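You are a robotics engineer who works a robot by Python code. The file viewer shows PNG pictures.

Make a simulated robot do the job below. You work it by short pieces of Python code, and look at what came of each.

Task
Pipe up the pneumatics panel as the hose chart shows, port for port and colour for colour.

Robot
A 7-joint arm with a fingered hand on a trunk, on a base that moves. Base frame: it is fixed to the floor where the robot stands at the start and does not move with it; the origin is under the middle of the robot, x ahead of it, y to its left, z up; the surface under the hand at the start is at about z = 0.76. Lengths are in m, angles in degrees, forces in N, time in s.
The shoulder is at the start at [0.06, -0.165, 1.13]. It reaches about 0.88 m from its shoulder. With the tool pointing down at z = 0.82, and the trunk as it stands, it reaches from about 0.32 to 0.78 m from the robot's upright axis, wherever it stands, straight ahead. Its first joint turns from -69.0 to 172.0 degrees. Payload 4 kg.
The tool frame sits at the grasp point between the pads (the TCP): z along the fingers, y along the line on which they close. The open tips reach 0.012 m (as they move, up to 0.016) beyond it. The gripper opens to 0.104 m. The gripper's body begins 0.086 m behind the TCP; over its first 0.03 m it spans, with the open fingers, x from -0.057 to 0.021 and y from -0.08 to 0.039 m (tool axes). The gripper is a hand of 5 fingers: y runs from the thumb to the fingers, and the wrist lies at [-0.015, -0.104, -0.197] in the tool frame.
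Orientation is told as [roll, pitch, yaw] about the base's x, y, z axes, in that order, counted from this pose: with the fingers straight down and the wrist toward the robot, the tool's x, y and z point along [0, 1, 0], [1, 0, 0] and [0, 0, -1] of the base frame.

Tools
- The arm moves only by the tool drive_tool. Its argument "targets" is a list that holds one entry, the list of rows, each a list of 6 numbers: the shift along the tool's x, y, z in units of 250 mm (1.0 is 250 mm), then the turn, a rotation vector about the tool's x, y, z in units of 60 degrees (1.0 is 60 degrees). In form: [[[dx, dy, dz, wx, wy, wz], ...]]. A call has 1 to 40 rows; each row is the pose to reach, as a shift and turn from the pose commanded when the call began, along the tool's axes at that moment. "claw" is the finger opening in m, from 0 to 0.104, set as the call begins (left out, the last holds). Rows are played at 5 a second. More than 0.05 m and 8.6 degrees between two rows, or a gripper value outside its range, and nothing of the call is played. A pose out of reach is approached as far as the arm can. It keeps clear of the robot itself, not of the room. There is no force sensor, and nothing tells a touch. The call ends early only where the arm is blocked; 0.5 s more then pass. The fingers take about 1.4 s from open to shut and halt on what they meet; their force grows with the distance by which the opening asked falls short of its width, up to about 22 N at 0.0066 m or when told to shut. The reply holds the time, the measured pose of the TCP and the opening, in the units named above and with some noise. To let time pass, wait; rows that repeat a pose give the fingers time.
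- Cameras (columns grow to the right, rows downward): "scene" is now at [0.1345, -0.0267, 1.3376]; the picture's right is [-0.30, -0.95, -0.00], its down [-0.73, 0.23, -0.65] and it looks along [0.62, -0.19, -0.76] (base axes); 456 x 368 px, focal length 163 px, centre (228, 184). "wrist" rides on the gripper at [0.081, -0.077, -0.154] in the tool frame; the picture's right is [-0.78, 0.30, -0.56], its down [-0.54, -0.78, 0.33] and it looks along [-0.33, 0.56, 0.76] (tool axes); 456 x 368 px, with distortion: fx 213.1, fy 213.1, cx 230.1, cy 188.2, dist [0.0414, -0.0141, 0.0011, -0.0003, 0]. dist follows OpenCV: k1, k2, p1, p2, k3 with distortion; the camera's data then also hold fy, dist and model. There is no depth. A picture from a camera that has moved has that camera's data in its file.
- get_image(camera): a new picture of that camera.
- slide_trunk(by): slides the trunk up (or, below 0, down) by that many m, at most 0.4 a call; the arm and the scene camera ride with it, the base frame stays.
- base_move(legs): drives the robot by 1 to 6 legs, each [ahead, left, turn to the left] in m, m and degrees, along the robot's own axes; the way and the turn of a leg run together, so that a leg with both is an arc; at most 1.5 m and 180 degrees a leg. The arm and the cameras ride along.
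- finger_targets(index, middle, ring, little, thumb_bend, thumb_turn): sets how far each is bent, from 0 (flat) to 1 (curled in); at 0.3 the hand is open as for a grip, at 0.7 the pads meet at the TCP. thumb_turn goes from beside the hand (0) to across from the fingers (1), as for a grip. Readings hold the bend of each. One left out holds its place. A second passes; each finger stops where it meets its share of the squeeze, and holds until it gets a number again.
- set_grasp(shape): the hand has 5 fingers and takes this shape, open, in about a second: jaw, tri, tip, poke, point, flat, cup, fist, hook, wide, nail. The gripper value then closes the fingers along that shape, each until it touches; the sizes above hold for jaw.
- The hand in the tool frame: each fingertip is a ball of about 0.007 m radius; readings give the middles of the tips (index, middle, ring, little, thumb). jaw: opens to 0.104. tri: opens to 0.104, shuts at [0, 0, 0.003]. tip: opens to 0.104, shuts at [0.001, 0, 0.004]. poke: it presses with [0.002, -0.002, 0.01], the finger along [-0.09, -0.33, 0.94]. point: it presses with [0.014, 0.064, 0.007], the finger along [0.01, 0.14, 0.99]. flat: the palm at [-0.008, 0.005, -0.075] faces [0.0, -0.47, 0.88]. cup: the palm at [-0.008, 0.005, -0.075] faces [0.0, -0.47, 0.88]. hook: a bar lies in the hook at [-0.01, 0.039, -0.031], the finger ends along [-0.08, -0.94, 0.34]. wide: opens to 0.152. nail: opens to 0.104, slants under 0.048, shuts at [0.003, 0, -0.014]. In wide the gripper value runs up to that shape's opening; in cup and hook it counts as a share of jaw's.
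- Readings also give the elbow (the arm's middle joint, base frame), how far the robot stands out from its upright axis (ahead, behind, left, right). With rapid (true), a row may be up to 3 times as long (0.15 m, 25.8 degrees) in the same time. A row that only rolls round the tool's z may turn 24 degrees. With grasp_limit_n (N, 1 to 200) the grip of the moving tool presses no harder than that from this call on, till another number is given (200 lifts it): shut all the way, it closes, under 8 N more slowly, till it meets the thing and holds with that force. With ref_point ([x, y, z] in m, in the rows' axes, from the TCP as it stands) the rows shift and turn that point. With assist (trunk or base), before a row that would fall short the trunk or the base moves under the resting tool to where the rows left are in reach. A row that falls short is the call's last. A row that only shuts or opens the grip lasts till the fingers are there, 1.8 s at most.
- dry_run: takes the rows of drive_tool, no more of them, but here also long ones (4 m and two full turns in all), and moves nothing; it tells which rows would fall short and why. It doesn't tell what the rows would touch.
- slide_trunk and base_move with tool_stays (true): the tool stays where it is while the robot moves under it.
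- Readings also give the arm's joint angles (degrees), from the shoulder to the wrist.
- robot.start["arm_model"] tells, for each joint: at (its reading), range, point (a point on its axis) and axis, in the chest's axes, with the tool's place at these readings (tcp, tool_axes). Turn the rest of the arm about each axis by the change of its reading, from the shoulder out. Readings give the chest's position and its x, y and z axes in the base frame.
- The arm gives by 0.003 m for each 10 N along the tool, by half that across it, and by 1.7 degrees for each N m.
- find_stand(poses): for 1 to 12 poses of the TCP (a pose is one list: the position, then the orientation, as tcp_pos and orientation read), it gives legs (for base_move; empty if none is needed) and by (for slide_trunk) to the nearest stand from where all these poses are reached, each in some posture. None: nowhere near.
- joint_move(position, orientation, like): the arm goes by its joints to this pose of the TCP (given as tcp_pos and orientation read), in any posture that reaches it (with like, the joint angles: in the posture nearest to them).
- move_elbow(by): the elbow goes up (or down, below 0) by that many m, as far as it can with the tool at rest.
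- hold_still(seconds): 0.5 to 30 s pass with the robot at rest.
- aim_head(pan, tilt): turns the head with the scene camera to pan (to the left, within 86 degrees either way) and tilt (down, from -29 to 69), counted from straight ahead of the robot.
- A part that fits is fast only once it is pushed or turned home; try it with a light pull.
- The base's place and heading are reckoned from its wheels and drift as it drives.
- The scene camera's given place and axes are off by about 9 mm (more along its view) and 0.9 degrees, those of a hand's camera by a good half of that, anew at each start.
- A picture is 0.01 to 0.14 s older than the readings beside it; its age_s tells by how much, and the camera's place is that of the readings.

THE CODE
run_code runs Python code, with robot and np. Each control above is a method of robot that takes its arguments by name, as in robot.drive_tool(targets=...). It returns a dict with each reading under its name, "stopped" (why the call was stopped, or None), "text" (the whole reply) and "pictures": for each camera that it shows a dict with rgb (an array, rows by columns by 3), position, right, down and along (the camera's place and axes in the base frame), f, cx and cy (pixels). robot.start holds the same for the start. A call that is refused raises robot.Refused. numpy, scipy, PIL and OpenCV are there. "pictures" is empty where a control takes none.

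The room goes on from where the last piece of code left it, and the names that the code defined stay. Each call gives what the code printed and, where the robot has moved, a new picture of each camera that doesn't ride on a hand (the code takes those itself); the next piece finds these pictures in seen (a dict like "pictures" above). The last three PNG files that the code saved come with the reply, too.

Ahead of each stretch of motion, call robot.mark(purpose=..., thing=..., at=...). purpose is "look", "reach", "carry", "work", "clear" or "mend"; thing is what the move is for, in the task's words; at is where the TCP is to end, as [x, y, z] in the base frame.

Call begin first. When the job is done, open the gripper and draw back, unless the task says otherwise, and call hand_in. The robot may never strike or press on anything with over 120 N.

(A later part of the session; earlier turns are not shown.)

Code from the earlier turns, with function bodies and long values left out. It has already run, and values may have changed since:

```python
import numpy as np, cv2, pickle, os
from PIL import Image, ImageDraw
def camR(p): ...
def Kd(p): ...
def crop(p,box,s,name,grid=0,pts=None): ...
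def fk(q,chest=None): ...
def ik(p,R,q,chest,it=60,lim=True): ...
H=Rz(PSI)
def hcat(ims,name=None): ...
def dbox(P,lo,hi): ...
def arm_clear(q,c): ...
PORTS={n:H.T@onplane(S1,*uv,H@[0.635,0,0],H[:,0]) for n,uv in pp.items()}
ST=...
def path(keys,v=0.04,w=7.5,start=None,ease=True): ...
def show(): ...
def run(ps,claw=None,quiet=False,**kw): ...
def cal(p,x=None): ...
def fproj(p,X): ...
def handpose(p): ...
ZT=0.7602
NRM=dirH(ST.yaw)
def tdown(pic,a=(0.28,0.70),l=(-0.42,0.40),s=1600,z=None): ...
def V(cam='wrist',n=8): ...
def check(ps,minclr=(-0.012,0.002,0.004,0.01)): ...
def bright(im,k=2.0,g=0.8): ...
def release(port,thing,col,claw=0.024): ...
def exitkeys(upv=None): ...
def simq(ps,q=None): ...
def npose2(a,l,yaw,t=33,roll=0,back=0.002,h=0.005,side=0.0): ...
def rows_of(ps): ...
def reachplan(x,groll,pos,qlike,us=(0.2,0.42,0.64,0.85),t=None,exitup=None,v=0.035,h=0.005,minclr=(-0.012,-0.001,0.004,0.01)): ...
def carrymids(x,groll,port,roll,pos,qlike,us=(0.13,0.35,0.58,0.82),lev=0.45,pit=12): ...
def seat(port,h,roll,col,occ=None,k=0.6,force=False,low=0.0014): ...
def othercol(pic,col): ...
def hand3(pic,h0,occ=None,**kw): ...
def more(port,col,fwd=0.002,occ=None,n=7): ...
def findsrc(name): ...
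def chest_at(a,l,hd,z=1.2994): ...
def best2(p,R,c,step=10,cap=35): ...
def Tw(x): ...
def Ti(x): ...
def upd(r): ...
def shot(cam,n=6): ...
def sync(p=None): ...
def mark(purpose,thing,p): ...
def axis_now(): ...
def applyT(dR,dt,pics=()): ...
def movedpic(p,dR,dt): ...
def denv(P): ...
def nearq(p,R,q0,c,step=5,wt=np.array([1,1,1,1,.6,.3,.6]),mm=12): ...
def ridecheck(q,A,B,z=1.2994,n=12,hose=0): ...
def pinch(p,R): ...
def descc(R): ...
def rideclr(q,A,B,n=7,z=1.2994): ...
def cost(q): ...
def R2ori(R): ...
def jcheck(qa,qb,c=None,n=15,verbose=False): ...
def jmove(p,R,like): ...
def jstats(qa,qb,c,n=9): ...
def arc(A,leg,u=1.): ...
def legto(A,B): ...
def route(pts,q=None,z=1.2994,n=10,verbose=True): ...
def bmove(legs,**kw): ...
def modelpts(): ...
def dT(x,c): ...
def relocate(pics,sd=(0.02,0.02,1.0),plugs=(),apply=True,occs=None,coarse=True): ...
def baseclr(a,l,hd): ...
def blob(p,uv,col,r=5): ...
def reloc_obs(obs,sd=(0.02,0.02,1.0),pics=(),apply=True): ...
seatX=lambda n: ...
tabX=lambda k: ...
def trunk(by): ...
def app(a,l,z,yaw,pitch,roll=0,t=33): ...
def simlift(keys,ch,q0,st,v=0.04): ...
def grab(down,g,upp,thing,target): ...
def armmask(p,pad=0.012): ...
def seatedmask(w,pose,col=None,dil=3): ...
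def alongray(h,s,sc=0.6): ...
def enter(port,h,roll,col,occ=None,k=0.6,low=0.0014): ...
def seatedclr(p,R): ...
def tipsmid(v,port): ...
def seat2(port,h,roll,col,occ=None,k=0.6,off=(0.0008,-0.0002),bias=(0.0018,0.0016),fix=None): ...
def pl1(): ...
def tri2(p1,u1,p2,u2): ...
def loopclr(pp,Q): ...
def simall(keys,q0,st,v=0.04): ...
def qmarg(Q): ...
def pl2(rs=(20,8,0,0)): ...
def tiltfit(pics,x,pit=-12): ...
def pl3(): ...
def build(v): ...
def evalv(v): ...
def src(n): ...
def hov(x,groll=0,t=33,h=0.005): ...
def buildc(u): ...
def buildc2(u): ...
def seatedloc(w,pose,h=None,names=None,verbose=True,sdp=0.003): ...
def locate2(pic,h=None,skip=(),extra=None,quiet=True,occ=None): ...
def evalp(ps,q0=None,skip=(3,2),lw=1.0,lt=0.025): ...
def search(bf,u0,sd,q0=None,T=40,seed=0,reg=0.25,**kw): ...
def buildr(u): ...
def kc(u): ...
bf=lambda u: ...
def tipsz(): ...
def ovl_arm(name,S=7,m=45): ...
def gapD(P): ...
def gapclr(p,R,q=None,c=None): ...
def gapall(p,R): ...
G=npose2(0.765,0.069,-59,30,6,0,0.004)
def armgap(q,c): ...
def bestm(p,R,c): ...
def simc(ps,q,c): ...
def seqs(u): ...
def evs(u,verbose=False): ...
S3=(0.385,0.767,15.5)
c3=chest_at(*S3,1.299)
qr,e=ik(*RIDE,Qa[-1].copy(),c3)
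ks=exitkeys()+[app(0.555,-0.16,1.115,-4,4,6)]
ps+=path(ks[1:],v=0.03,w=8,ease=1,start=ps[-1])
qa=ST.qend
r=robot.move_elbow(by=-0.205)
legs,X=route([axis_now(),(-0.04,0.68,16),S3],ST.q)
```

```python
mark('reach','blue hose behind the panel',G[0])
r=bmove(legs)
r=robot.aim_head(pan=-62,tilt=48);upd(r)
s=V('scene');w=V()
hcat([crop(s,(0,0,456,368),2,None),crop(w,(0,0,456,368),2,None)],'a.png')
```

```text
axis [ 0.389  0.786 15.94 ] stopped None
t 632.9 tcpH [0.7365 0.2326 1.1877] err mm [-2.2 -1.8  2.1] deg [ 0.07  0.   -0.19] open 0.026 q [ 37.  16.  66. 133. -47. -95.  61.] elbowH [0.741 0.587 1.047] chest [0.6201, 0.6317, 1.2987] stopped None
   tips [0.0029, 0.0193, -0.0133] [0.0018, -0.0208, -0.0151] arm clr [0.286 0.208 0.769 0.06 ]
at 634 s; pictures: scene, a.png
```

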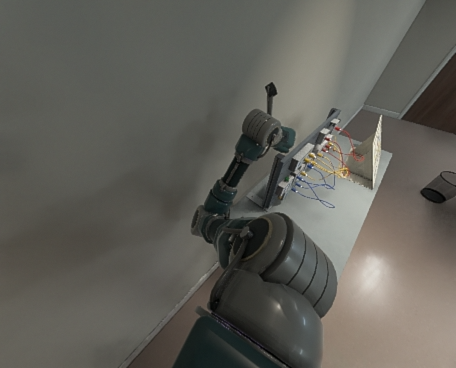

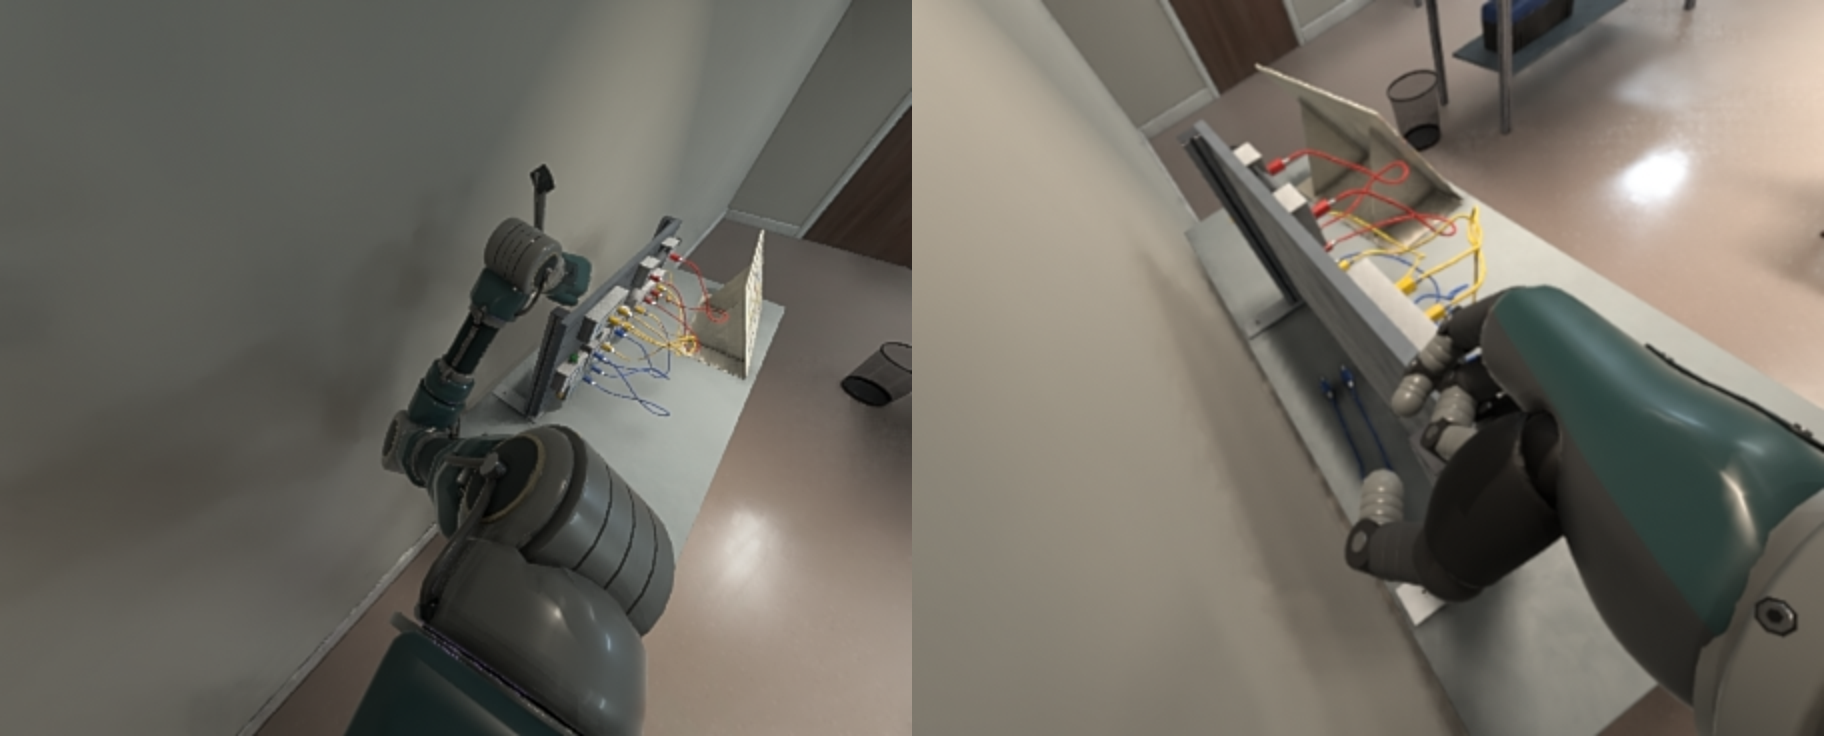

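```python
def boxedges(lo,hi):
    E=[]
    for ax in range(3):
        o=[i for i in range(3) if i!=ax]
        for u_ in(0,1):
            for v_ in(0,1):
                a_=np.array(lo,float);a_[o[0]]=(lo,hi)[u_][o[0]];a_[o[1]]=(lo,hi)[v_][o[1]];b_=a_.copy();b_[ax]=hi[ax];E.append((a_,b_))
    return E
MODEL=boxedges([0.669,-0.405,0.782],[0.684,0.229,1.108])+boxedges([0.684,0.191,0.768],[0.717,0.222,1.108])+boxedges([0.665,0.185,0.7602],[0.815,0.231,0.768])+[(np.array(a_),np.array(b_)) for a_,b_ in(([0.82,-0.86,ZT],[0.82,0.395,ZT]),([0.265,0.395,ZT],[0.82,0.395,ZT]),([0.265,0.395,ZT],[0.265,-0.86,ZT]),([0.828+0.014*2.5,-2.25,0],[0.828-0.014*1.2,1.45,0]))]
def ovl_model(p,box,S,E=None,pts=True,br=1.3):
    pc=cal(p);im=bright(crop(p,box,S,None),br);d=ImageDraw.Draw(im)
    for a_,b_ in (MODEL if E is None else E):
        X=(a_+(b_-a_)*np.linspace(0,1,30)[:,None])@H.T;c_=(X-pc['position'])@camR(pc);X=X[(c_[:,2]>0.03)&(np.hypot(c_[:,0],c_[:,1])<1.9*c_[:,2])]
        if len(X)>1:d.line([tuple(u) for u in (fproj(pc,X)-box[:2]+0.5)*S],fill=(0,255,0))
    if pts:
        for n in PORTS:
            u=(fproj(pc,H@PORTS[n]-NRM*(0.0132 if n in ST.seated else 0))[0]-box[:2]+0.5)*S;d.ellipse([u[0]-2,u[1]-2,u[0]+2,u[1]+2],fill=(255,0,255));d.text((u[0]+4,u[1]),n,fill=(0,255,255))
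    return im
sS,wS=s,w
ovl_model(w,(120,40,400,368),4).save('a.png');ovl_model(s,(230,95,410,230),7).save('b.png')
```

```text
at 634 s; pictures: a.png, b.png
```

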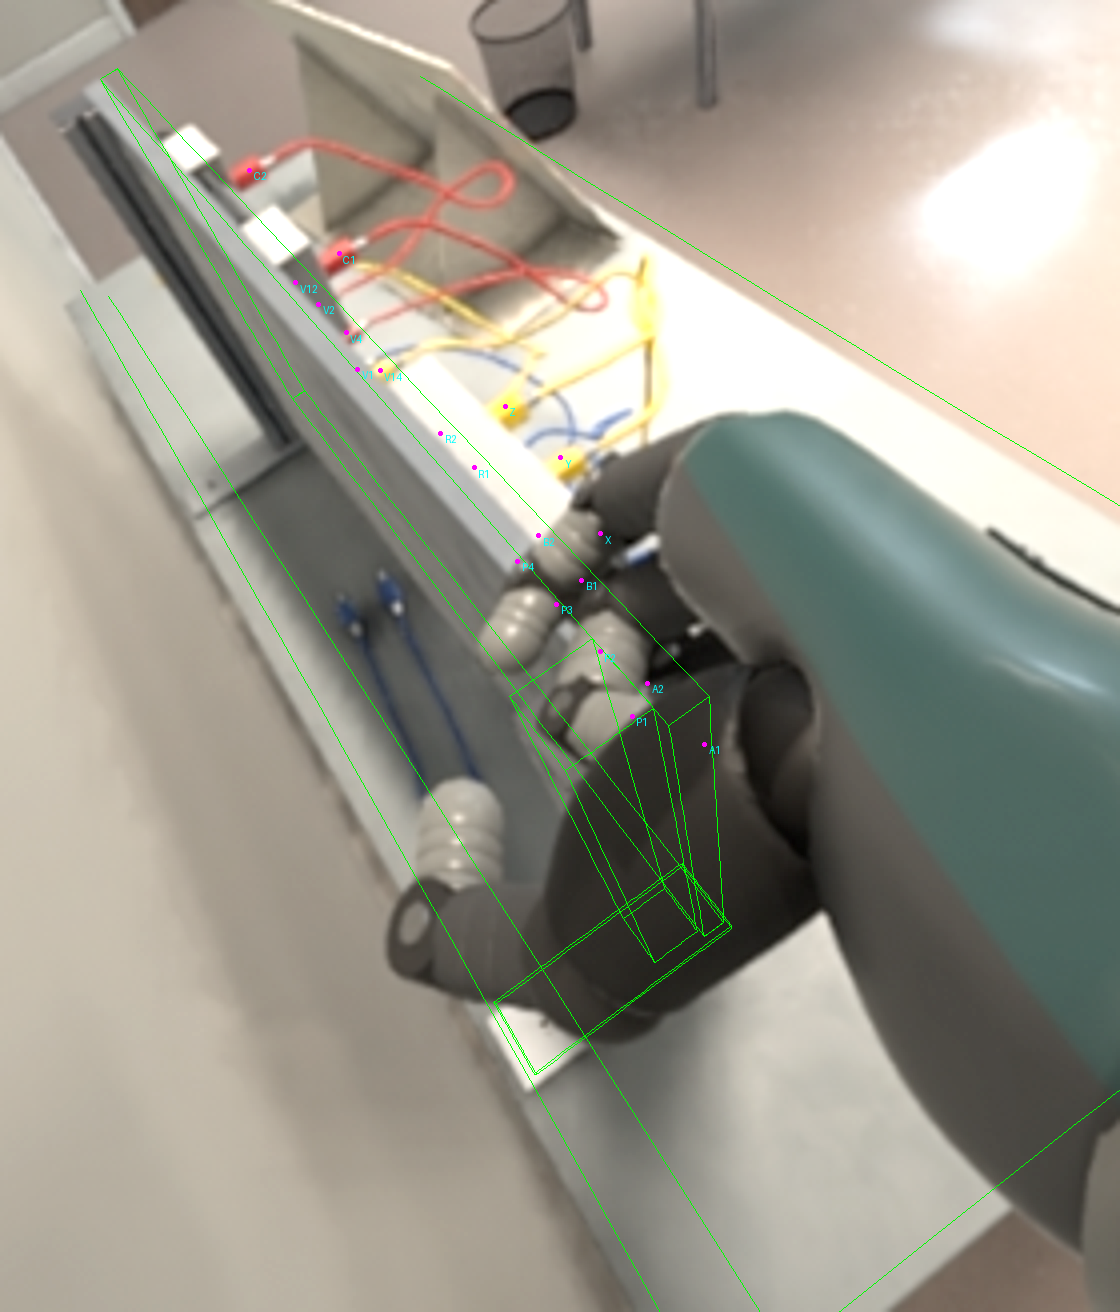

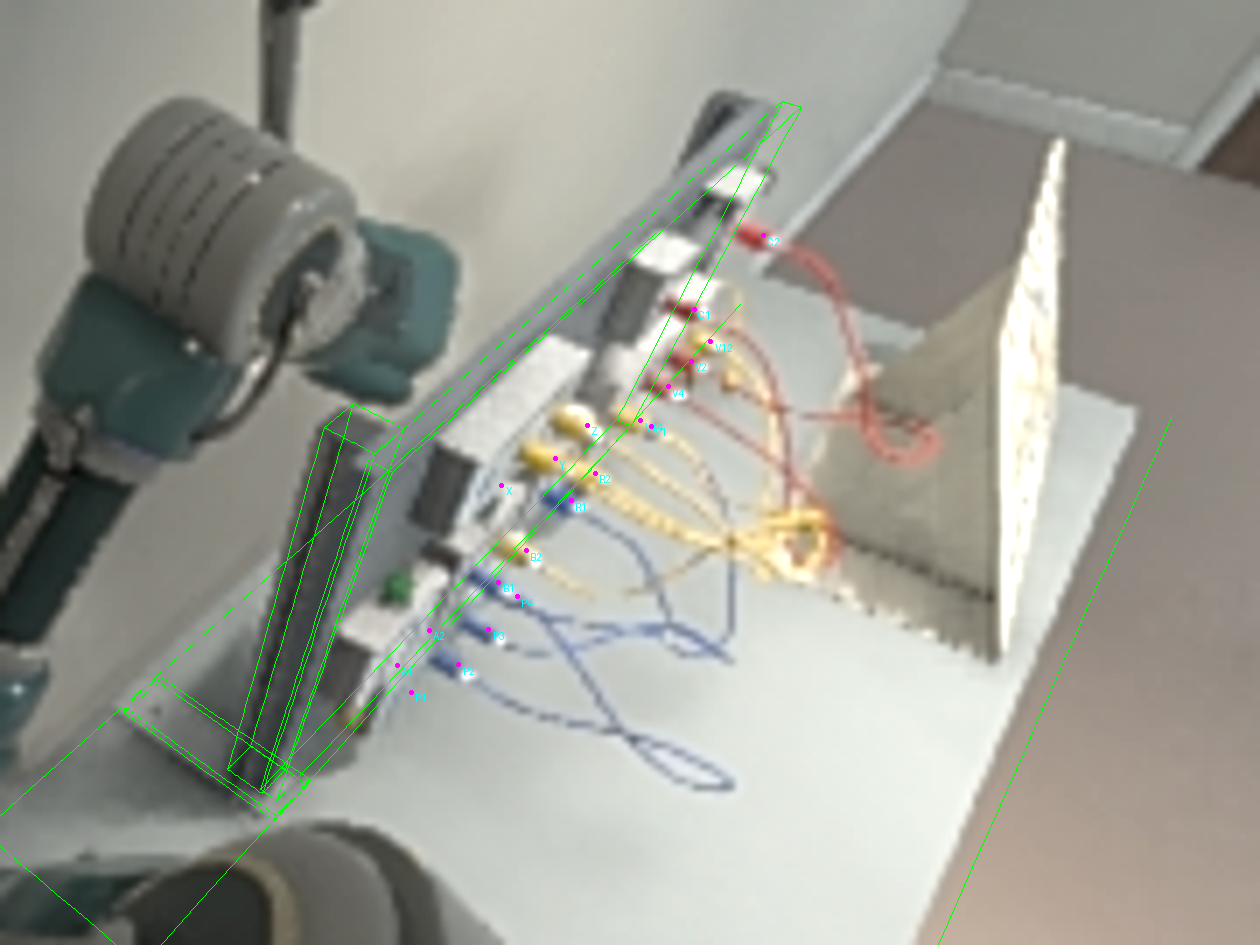

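```python
w=wS;pc=cal(w);obs=[]
for n in('C2','C1','Z','Y','V14'):
    X=H@PORTS[n]-NRM*0.0132;uv0=fproj(pc,X)[0]+[0,1];uv=blob(w,uv0,ST.seated[n],r=4);obs.append((pc,n,X,uv,0.7));print(n,uv0.round(1),uv.round(1))
reloc_obs(obs,sd=(0.01,0.01,0.5),pics=[wS,sS])
d,ks=seatedloc(w,handpose(w),names=['C2','C1','Z','Y'])
ovl_model(w,(120,40,400,368),4).save('a.png')
bright(tdown(w,a=(0.66,0.88),l=(-0.42,0.42),s=2200,z=0.7625),1.6).save('b.png')
```

```text
C2 [182.   83.1] [181.7  83. ]
C1 [204.3 103.9] [204.4 104.4]
Z [245.8 142. ] [247.1 142.3]
Y [259.7 154.9] [262.  156.3]
V14 [214.5 133.2] [216.  132.3]
drift [ 0.0021 -0.0052 -0.1875] sd [0.0044 0.0019 0.2986] {'wC2': [0.6, 0.1], 'wC1': [0.6, -0.2], 'wZ': [0.1, 0.3], 'wY': [-0.5, -0.6], 'wV14': [-0.9, 1.0]}
axis [ 0.391  0.781 15.753]
at 634 s; pictures: a.png, b.png
```

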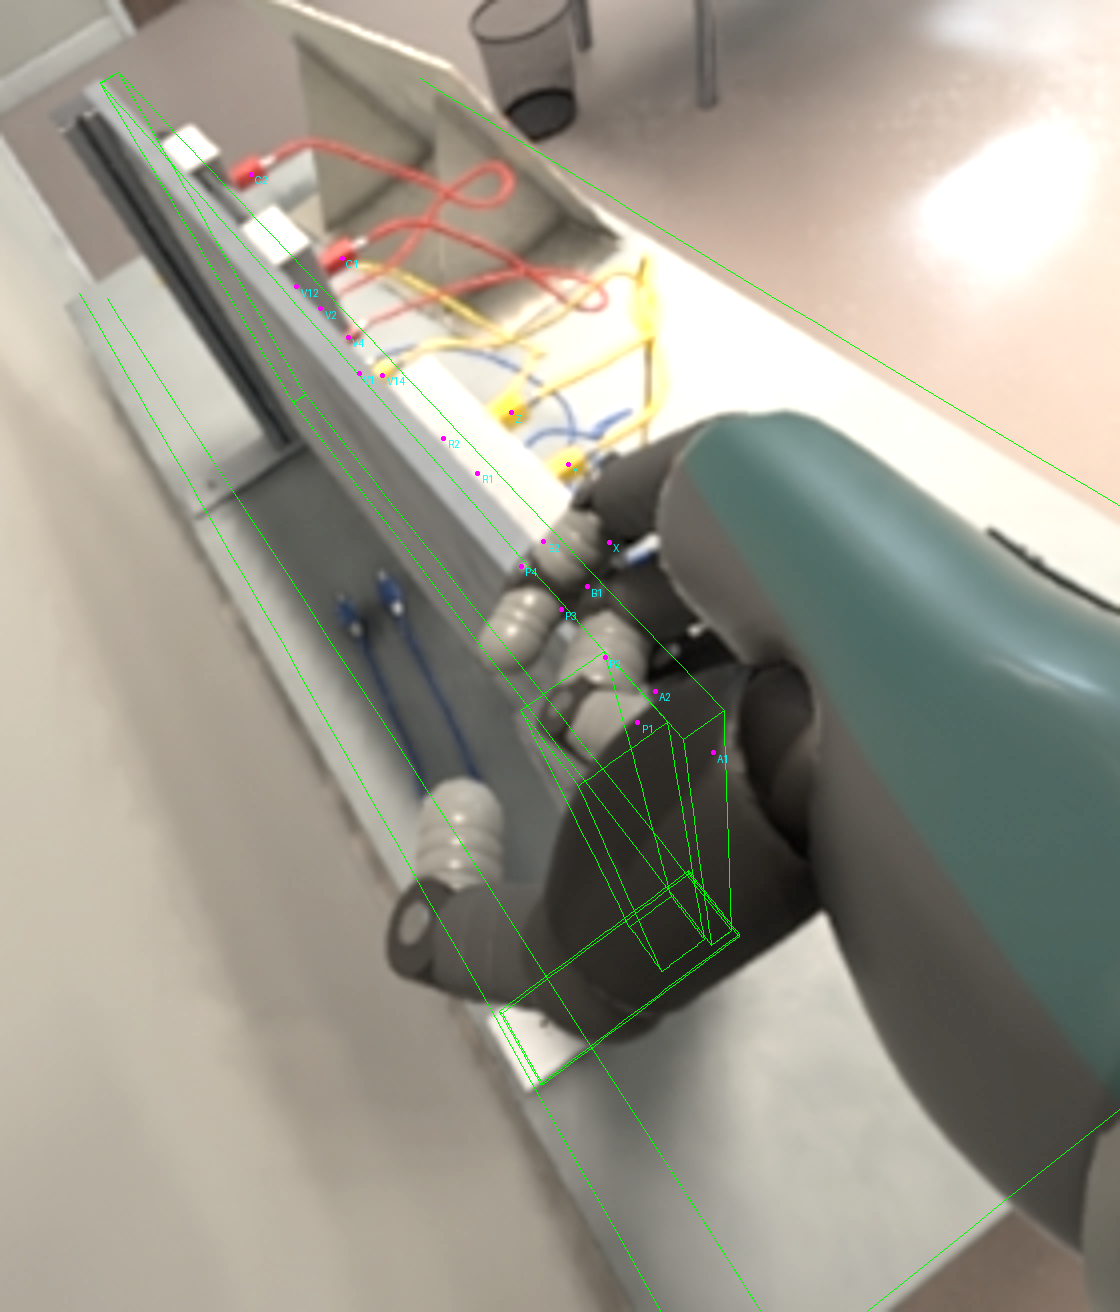

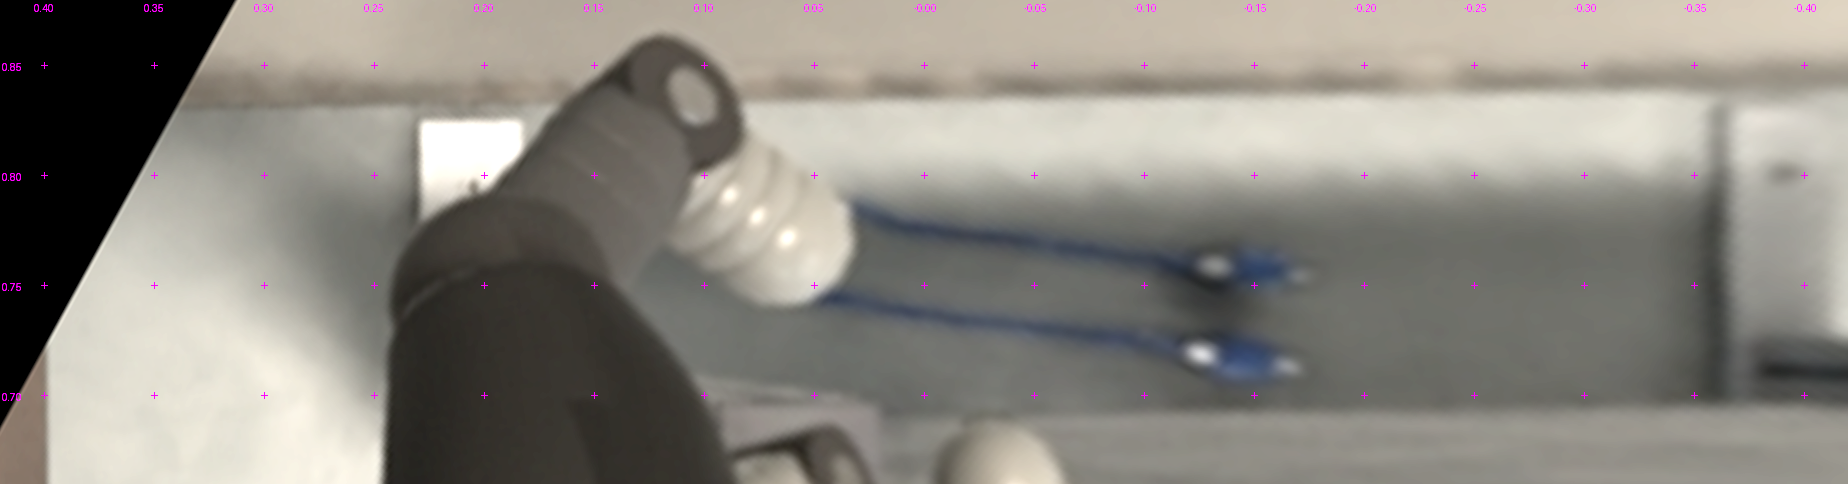

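```python
pc=cal(wS);print((H.T@pc['position']).round(3))
def onz(p,uv,z):
    pc=cal(p);K,dd=Kd(pc);x=cv2.undistortPoints(np.array([[uv]],np.float64),K,np.array(dd,float))[0,0];r_=camR(pc)@[x[0],x[1],1];o=pc['position'];return H.T@(o+r_*(z-o[2])/r_[2])
im=bright(tdown(wS,a=(0.62,0.80),l=(-0.42,0.30),s=2400,z=1.108),1.3);im.save('a.png')
bright(crop(wS,(225,185,295,265),13,None,grid=10),1.5).save('b.png')
```

```text
[0.738 0.312 1.355]
at 634 s; pictures: a.png, b.png
```

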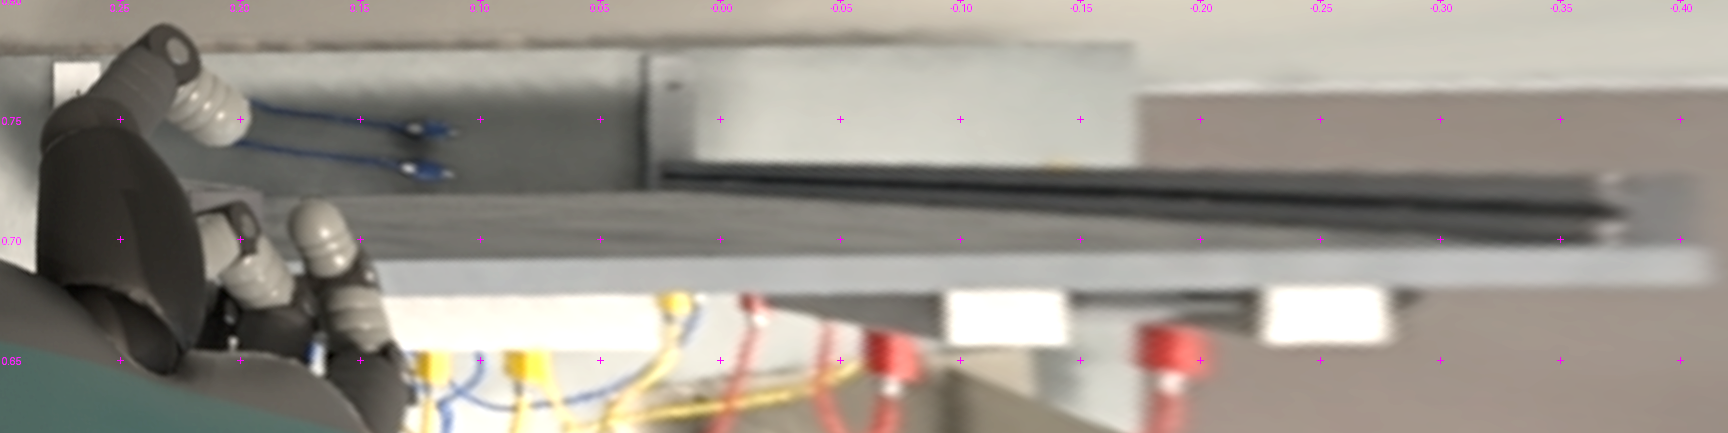

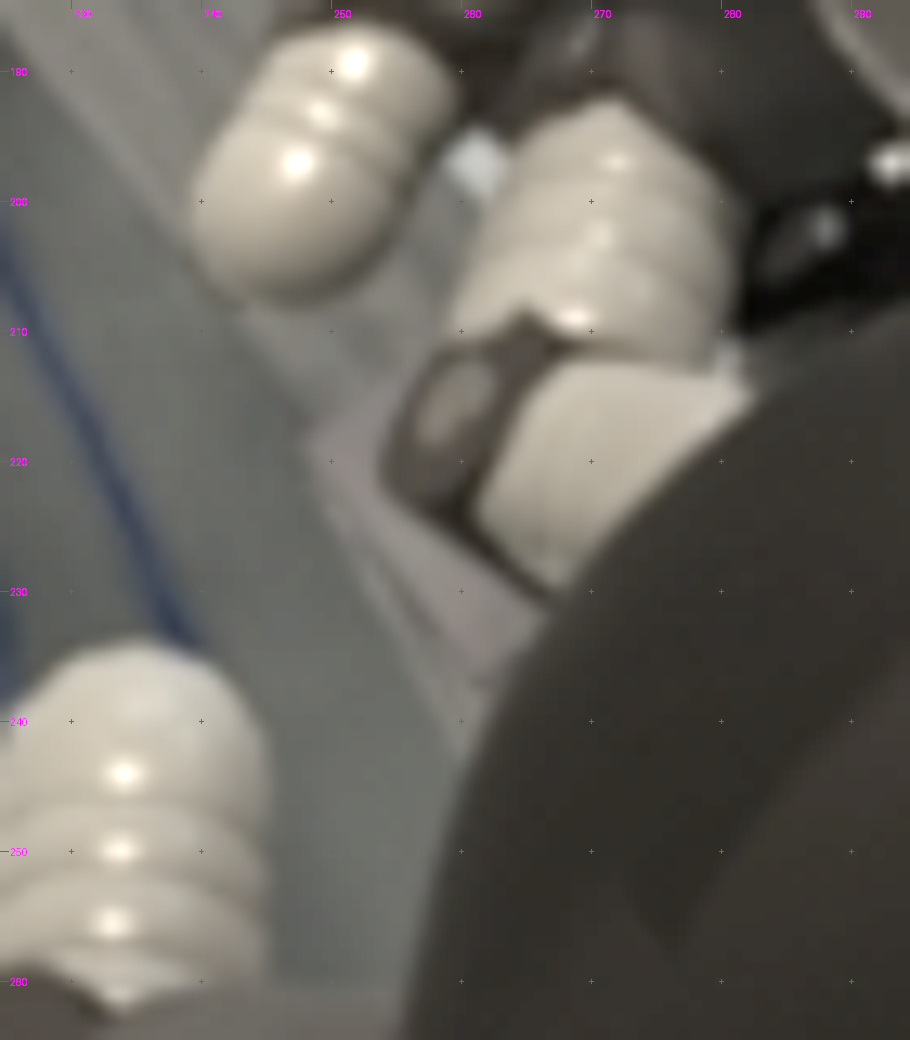

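```python
def gapD(P):
    Q=P.copy();Q[:,0]=P[:,0]+0.0125*(P[:,1]-0.2)
    return np.array([dbox(Q,[0.675,-0.41,0.782],[0.690,0.229,1.108]),dbox(Q,[0.69,0.191,0.76],[0.7205,0.222,1.109]),np.minimum(dbox(Q,[0.67,0.183,0.75],[0.826,0.231,0.768]),dbox(Q,[0.79,0.2,0.75],[0.80,0.211,0.775])),0.848-Q[:,0]])
def armgap(q,c):
    _,_,pts,axs=fk(q,c);sh,el,wr=pts[1],pts[3],pts[5];s_=np.linspace(0,1,9)[:-1,None]
    P_=np.vstack([el+(wr-el)*s_,sh+(el-sh)*s_]);rad=np.r_[[.056,.05,.045,.04,.036,.036,.04,.04],[.085,.07,.06,.05,.045,.045,.05,.052]]
    return (gapD(P_@H)-rad).min(1)
sync(wS)
KD=[app(0.775,0.15,1.165,-62,18,18,30),app(0.794,0.088,1.07,-77,14,29,30),app(0.795,0.079,0.93,-77,12,29,30),app(0.785,0.078,0.83,-76,11,23,30)]
def gapsim(ps,verbose=True):
    Q,mg,dq=simq(ps);worst=9
    for p,q in zip(ps,Q):
        hg=gapall(*p).min(1);ag=armgap(q,ST.ch);worst=min(worst,hg.min(),ag.min())
        if verbose:print(pinch(*p).round(3),q.round(),hg.round(3),ag.round(3),(H.T@fk(q,ST.ch)[2][3]).round(2))
    print('marg',round(qmarg(Q)),'dq',round(dq),'worst',round(worst,4),robot.dry_run(targets=[rows_of(ps[:40])])['text'].split('\n')[0]);return Q,worst
def gapnow():
    p,R=fk(ST.q,ST.ch)[:2];print('now',pinch(ST.p,ST.R).round(4),descc(ST.R),'hand',gapall(ST.p,ST.R).min(1).round(3),'arm',armgap(ST.q,ST.ch).round(3),'q',ST.q.round(),'elbow',(H.T@fk(ST.q,ST.ch)[2][3]).round(3))
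gapnow();ps=path(KD,v=0.03,w=7,ease=2);Q,worst=gapsim(ps)
```

```text
now [0.7318 0.2326 1.1984] [-49.  17.   7.] hand [0.07  0.071 0.408 0.084] arm [0.22  0.225 0.39  0.068] q [ 37.  16.  65. 133. -47. -95.  61.] elbow [0.719 0.579 1.047]
[0.738 0.221 1.194] [ 38.  17.  66. 130. -48. -94.  64.] [0.065 0.064 0.403 0.077] [0.212 0.216 0.39  0.064] [0.72 0.58 1.05]
[0.753 0.196 1.188] [ 40.  19.  67. 123. -48. -92.  68.] [0.057 0.054 0.395 0.063] [0.196 0.198 0.389 0.056] [0.73 0.56 1.06]
[0.765 0.172 1.178] [ 42.  21.  68. 117. -49. -90.  73.] [0.051 0.044 0.384 0.05 ] [0.18  0.18  0.389 0.049] [0.74 0.56 1.07]
[0.776 0.148 1.164] [ 43.  23.  70. 110. -50. -88.  78.] [0.046 0.031 0.368 0.039] [0.164 0.161 0.388 0.044] [0.74 0.55 1.08]
[0.783 0.128 1.145] [ 45.  25.  72. 104. -50. -85.  84.] [0.035 0.021 0.349 0.031] [0.148 0.142 0.388 0.04 ] [0.75 0.54 1.09]
[0.788 0.11  1.122] [ 46.  26.  74.  99. -51. -83.  90.] [0.03  0.014 0.327 0.026] [0.132 0.122 0.388 0.039] [0.75 0.53 1.09]
[0.792 0.096 1.097] [ 46.  27.  77.  94. -51. -80.  95.] [0.03  0.019 0.303 0.022] [0.114 0.102 0.384 0.034] [0.75 0.53 1.1 ]
[0.794 0.088 1.069] [ 45.  27.  79.  90. -51. -77.  98.] [0.028 0.02  0.277 0.02 ] [0.095 0.08  0.374 0.033] [0.74 0.53 1.09]
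[0.794 0.085 1.04 ] [ 43.  26.  82.  88. -49. -74. 100.] [0.029 0.018 0.251 0.02 ] [0.077 0.059 0.361 0.033] [0.74 0.53 1.08]
[0.795 0.082 1.011] [ 41.  25.  84.  85. -48. -71. 102.] [0.029 0.018 0.224 0.02 ] [0.062 0.042 0.339 0.034] [0.73 0.53 1.07]
[0.795 0.081 0.982] [ 40.  24.  86.  82. -48. -68. 103.] [0.029 0.018 0.197 0.019] [0.052 0.029 0.316 0.035] [0.72 0.53 1.07]
[0.795 0.08  0.953] [ 38.  24.  88.  79. -47. -65. 105.] [0.029 0.016 0.17  0.019] [0.049 0.026 0.291 0.035] [0.72 0.53 1.06]
[0.795 0.079 0.924] [ 36.  24.  89.  76. -47. -62. 108.] [0.03  0.017 0.143 0.019] [0.049 0.025 0.266 0.035] [0.71 0.53 1.05]
[0.793 0.078 0.895] [ 34.  24.  90.  71. -48. -59. 111.] [0.029 0.018 0.118 0.02 ] [0.049 0.025 0.241 0.035] [0.7  0.53 1.05]
[0.79  0.078 0.867] [ 32.  24.  91.  67. -50. -56. 114.] [0.026 0.02  0.094 0.019] [0.049 0.025 0.215 0.034] [0.69 0.53 1.04]
[0.787 0.078 0.844] [ 31.  24.  91.  62. -53. -53. 118.] [0.024 0.021 0.077 0.018] [0.05  0.025 0.195 0.033] [0.69 0.52 1.04]
[0.785 0.078 0.832] [ 30.  25.  91.  60. -54. -52. 120.] [0.023 0.02  0.067 0.017] [0.05  0.026 0.184 0.033] [0.68 0.52 1.04]
[0.785 0.078 0.83 ] [ 30.  25.  91.  59. -54. -52. 120.] [0.023 0.02  0.065 0.016] [0.05  0.026 0.182 0.033] [0.68 0.52 1.04]
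[0.785 0.078 0.83 ] [ 30.  25.  91.  59. -54. -52. 120.] [0.023 0.02  0.065 0.016] [0.05  0.026 0.182 0.033] [0.68 0.52 1.04]
marg 21 dq 6 worst 0.0144 every row is in reach
at 634 s; pictures: scene
```

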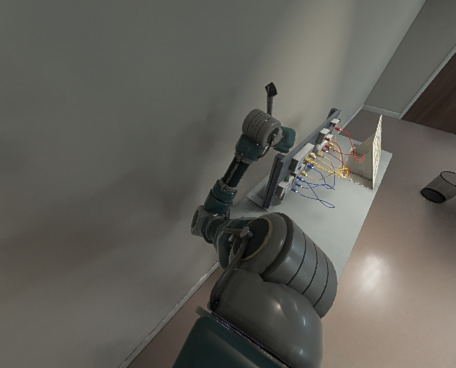

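```python
KD1=[app(0.777,0.13,1.17,-64,18,19,30),app(0.792,0.085,1.105,-76,15,28,30),app(0.794,0.081,1.04,-77,14,29,30)]
ps=path(KD1,v=0.026,w=6,ease=2);Q,worst=gapsim(ps,False);print(Q[-1].round())
if worst>0.014:
    run(ps,claw=0.022);w=V();gapnow()
    bright(ovl_model(w,(0,0,456,368),2.2,pts=True,br=1.0),1.1).save('a.png')
    bright(tdown(w,a=(0.66,0.88),l=(-0.25,0.30),s=3000,z=0.7625),1.5).save('b.png')
```

```text
marg 21 dq 6 worst 0.0185 every row is in reach
[ 43.  26.  82.  87. -49. -74. 100.]
t 637.7 tcpH [0.803  0.0734 1.0317] err mm [ 1.1 -1.1  1.9] deg [-0.11 -0.19  0.13] open 0.0214 q [ 44.  26.  82.  88. -50. -73.  99.] elbowH [0.76  0.537 1.086] chest [0.6199, 0.6296, 1.2986] stopped None
   tips [0.0016, 0.0184, -0.0131] [0.0027, -0.0194, -0.0147] arm clr [0.29  0.044 0.604 0.007]
now [0.7951 0.0799 1.0419] [-75.  12.  28.] hand [0.029 0.02  0.253 0.019] arm [0.075 0.058 0.362 0.036] q [ 44.  26.  82.  88. -50. -73.  99.] elbow [0.738 0.528 1.084]
at 638 s; pictures: scene, a.png, b.png
```

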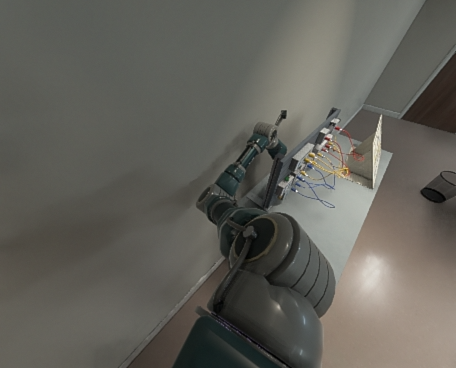

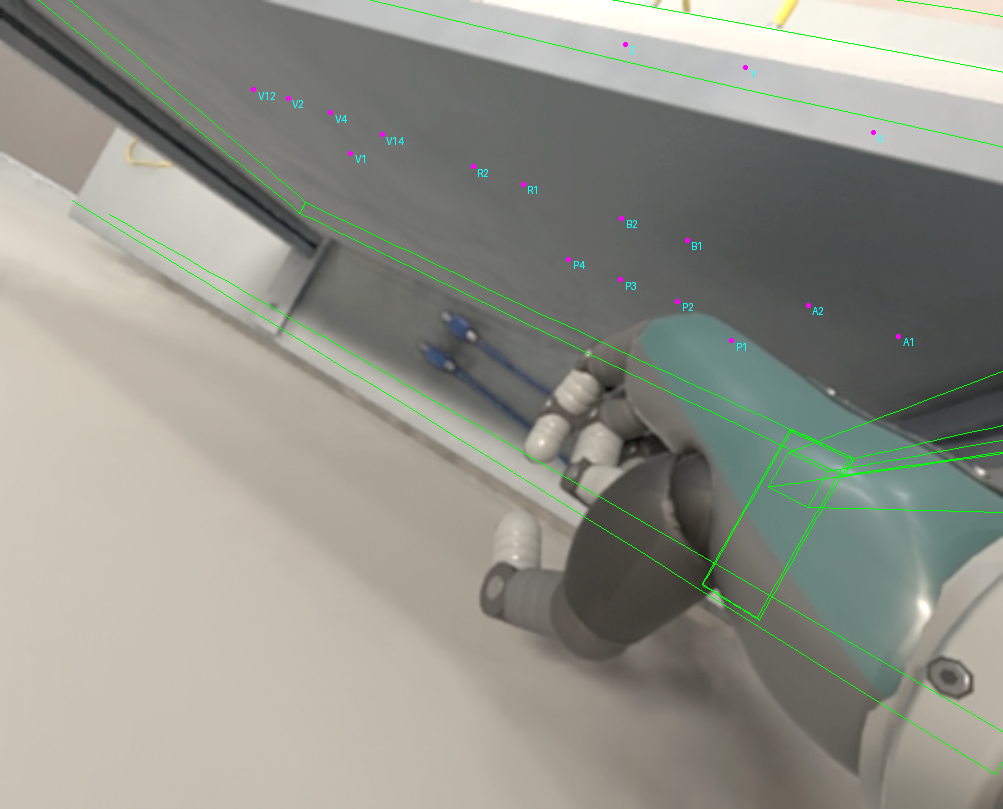

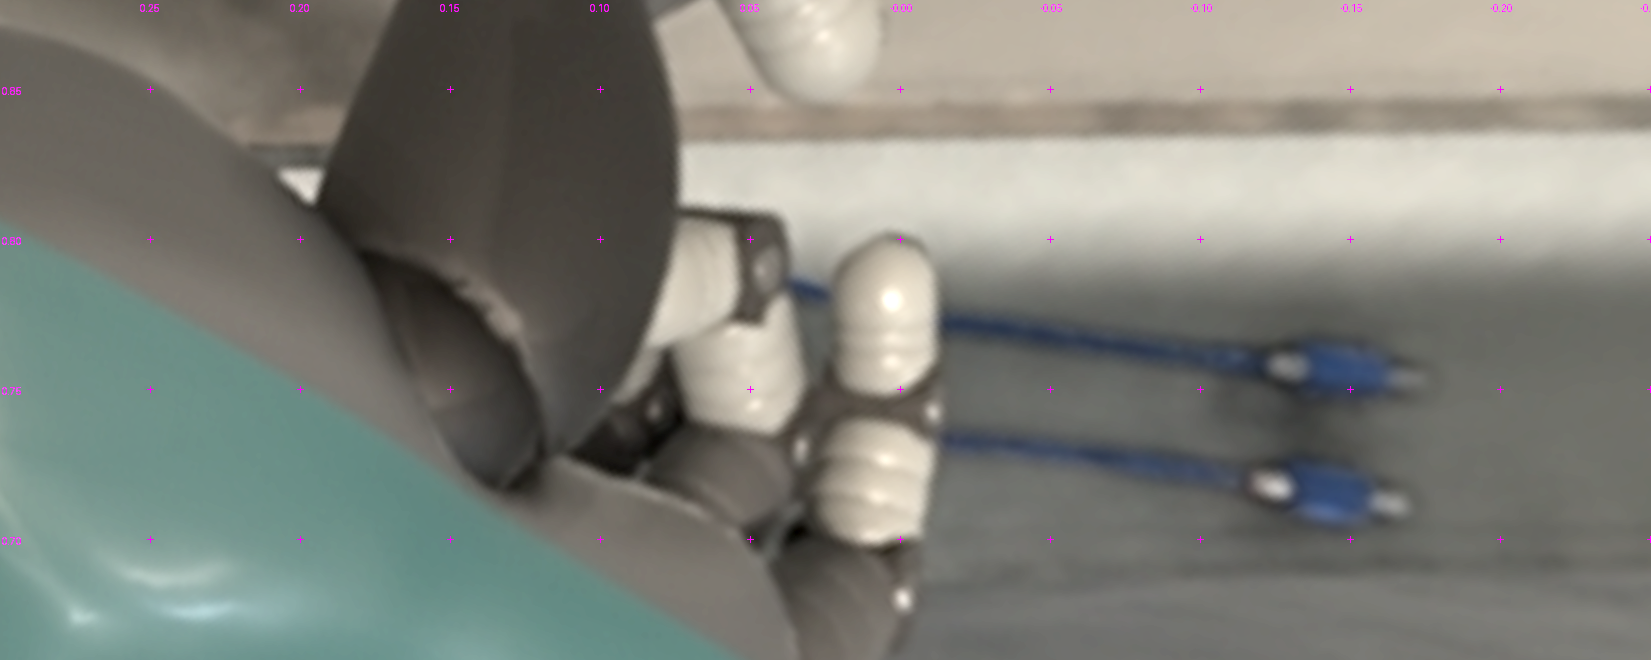

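```python
def gapD(P):
    Q=P.copy();Q[:,0]=P[:,0]+0.0125*(P[:,1]-0.2)
    return np.array([dbox(Q,[0.675,-0.41,0.782],[0.690,0.229,1.108]),dbox(Q,[0.69,0.191,0.76],[0.7205,0.222,1.109]),np.minimum(dbox(Q,[0.67,0.183,0.75],[0.826,0.231,0.768]),dbox(Q,[0.79,0.2,0.75],[0.80,0.211,0.775])),0.845-Q[:,0]])
sync(w)
KD2=[app(0.793,0.081,0.93,-77,12,29,30),app(0.784,0.086,0.825,-74,9,24,30)]
ps=path(KD2,v=0.026,w=6,ease=2);Q,worst=gapsim(ps)
qh=Q[-1]
for a_,l_ in((0.783,0.068),(0.778,0.072),(0.773,0.074)):
  for roll in(5,8,11):
    out=[]
    for t_ in(28,31,33):
      for y in range(-66,-38,2):
        G_=npose2(a_,l_,y,t_,roll,0,0.005);q,e=ik(*G_,qh.copy(),ST.ch);hg=gapall(*G_).min(1);ag=armgap(q,ST.ch);out.append((round(min(hg.min(),ag.min()),4),t_,y,hg.round(3),ag.round(3),round(q[3])))
    print(a_,l_,roll,max(out,key=lambda x:x[0]))
```

```text
[0.793 0.082 1.028] [ 43.  25.  83.  87. -49. -72. 100.] [0.027 0.016 0.24  0.018] [0.068 0.05  0.351 0.032] [0.73 0.53 1.08]
[0.793 0.082 1.004] [ 41.  25.  85.  85. -49. -70. 102.] [0.027 0.016 0.216 0.018] [0.057 0.036 0.332 0.033] [0.73 0.53 1.07]
[0.793 0.081 0.979] [ 40.  24.  87.  83. -48. -67. 103.] [0.027 0.015 0.193 0.018] [0.05  0.028 0.314 0.033] [0.72 0.53 1.07]
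[0.793 0.081 0.954] [ 38.  24.  88.  80. -48. -65. 105.] [0.027 0.014 0.17  0.018] [0.048 0.025 0.292 0.034] [0.72 0.54 1.06]
[0.793 0.081 0.93 ] [ 37.  23.  89.  77. -48. -62. 107.] [0.028 0.015 0.147 0.018] [0.048 0.025 0.271 0.034] [0.71 0.54 1.05]
[0.792 0.081 0.905] [ 36.  23.  90.  74. -48. -60. 109.] [0.027 0.015 0.125 0.018] [0.048 0.024 0.25  0.034] [0.71 0.53 1.05]
[0.79  0.082 0.88 ] [ 34.  23.  91.  70. -49. -57. 110.] [0.026 0.016 0.104 0.02 ] [0.047 0.023 0.229 0.034] [0.7  0.53 1.04]
[0.788 0.084 0.856] [ 32.  23.  92.  67. -49. -55. 112.] [0.024 0.016 0.083 0.021] [0.046 0.023 0.209 0.035] [0.69 0.53 1.04]
[0.785 0.085 0.837] [ 31.  23.  92.  63. -50. -54. 114.] [0.022 0.015 0.068 0.021] [0.045 0.022 0.193 0.036] [0.68 0.53 1.04]
[0.784 0.086 0.827] [ 30.  24.  93.  62. -51. -53. 115.] [0.021 0.014 0.061 0.021] [0.045 0.022 0.185 0.036] [0.68 0.52 1.03]
[0.784 0.086 0.825] [ 30.  24.  93.  61. -51. -53. 115.] [0.021 0.014 0.06  0.021] [0.045 0.022 0.183 0.036] [0.68 0.52 1.03]
[0.784 0.086 0.825] [ 30.  24.  93.  61. -51. -53. 115.] [0.021 0.014 0.06  0.021] [0.045 0.022 0.183 0.036] [0.68 0.52 1.03]
marg 43 dq 4 worst 0.0137 every row is in reach
0.783 0.068 5 (np.float64(0.0027), 33, -48, array([0.011, 0.01 , 0.051, 0.003]), array([0.031, 0.005, 0.125, 0.047]), 42)
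0.783 0.068 8 (np.float64(0.0064), 33, -52, array([0.013, 0.014, 0.051, 0.006]), array([0.033, 0.007, 0.129, 0.043]), 41)
0.783 0.068 11 (np.float64(0.01), 33, -58, array([0.016, 0.021, 0.049, 0.01 ]), array([0.037, 0.012, 0.132, 0.035]), 39)
0.778 0.072 5 (np.float64(0.0058), 33, -50, array([0.008, 0.009, 0.047, 0.006]), array([0.032, 0.008, 0.126, 0.046]), 44)
0.778 0.072 8 (np.float64(0.0087), 33, -54, array([0.009, 0.012, 0.047, 0.01 ]), array([0.035, 0.009, 0.129, 0.043]), 43)
0.778 0.072 11 (np.float64(0.0129), 33, -60, array([0.013, 0.019, 0.046, 0.014]), array([0.039, 0.013, 0.132, 0.035]), 41)
0.773 0.074 5 (np.float64(0.0058), 33, -56, array([0.007, 0.016, 0.043, 0.006]), array([0.042, 0.017, 0.125, 0.037]), 42)
0.773 0.074 8 (np.float64(0.0091), 33, -60, array([0.009, 0.018, 0.043, 0.011]), array([0.044, 0.017, 0.129, 0.033]), 41)
0.773 0.074 11 (np.float64(0.011), 33, -64, array([0.011, 0.021, 0.043, 0.011]), array([0.043, 0.018, 0.132, 0.031]), 40)
at 638 s; pictures: scene
```

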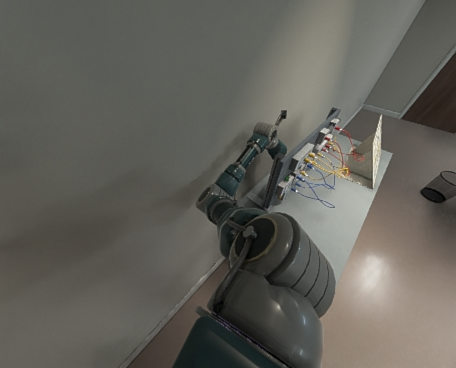

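```python
KD2=[app(0.7935,0.08,0.93,-77,12,29,30),app(0.785,0.084,0.822,-74,9,24,30)]
ps=path(KD2,v=0.022,w=6,ease=2);Q,worst=gapsim(ps,False)
if worst>0.013:
    run(ps);w=V();gapnow()
    bright(crop(w,(0,0,456,368),2.2,None),1.2).save('a.png')
    bright(tdown(w,a=(0.66,0.88),l=(-0.2,0.20),s=4000,z=0.7625),1.5).save('b.png')
```

```text
marg 43 dq 3 worst 0.0143 every row is in reach
t 641.0 tcpH [0.7924 0.0786 0.8112] err mm [0.4 0.2 0.5] deg [ 0.14  0.25 -0.04] open 0.0214 q [ 30.  24.  93.  60. -51. -52. 115.] elbowH [0.699 0.529 1.04 ] chest [0.6208, 0.6292, 1.2992] stopped None
   tips [0.0016, 0.0184, -0.0131] [0.0027, -0.0194, -0.0147] arm clr [0.164 0.004 0.578 0.002]
now [0.7854 0.0841 0.8226] [-73.   6.  24.] hand [0.023 0.017 0.059 0.019] arm [0.044 0.02  0.181 0.037] q [ 30.  24.  93.  60. -51. -52. 115.] elbow [0.68  0.521 1.035]
at 641 s; pictures: scene, a.png, b.png
```

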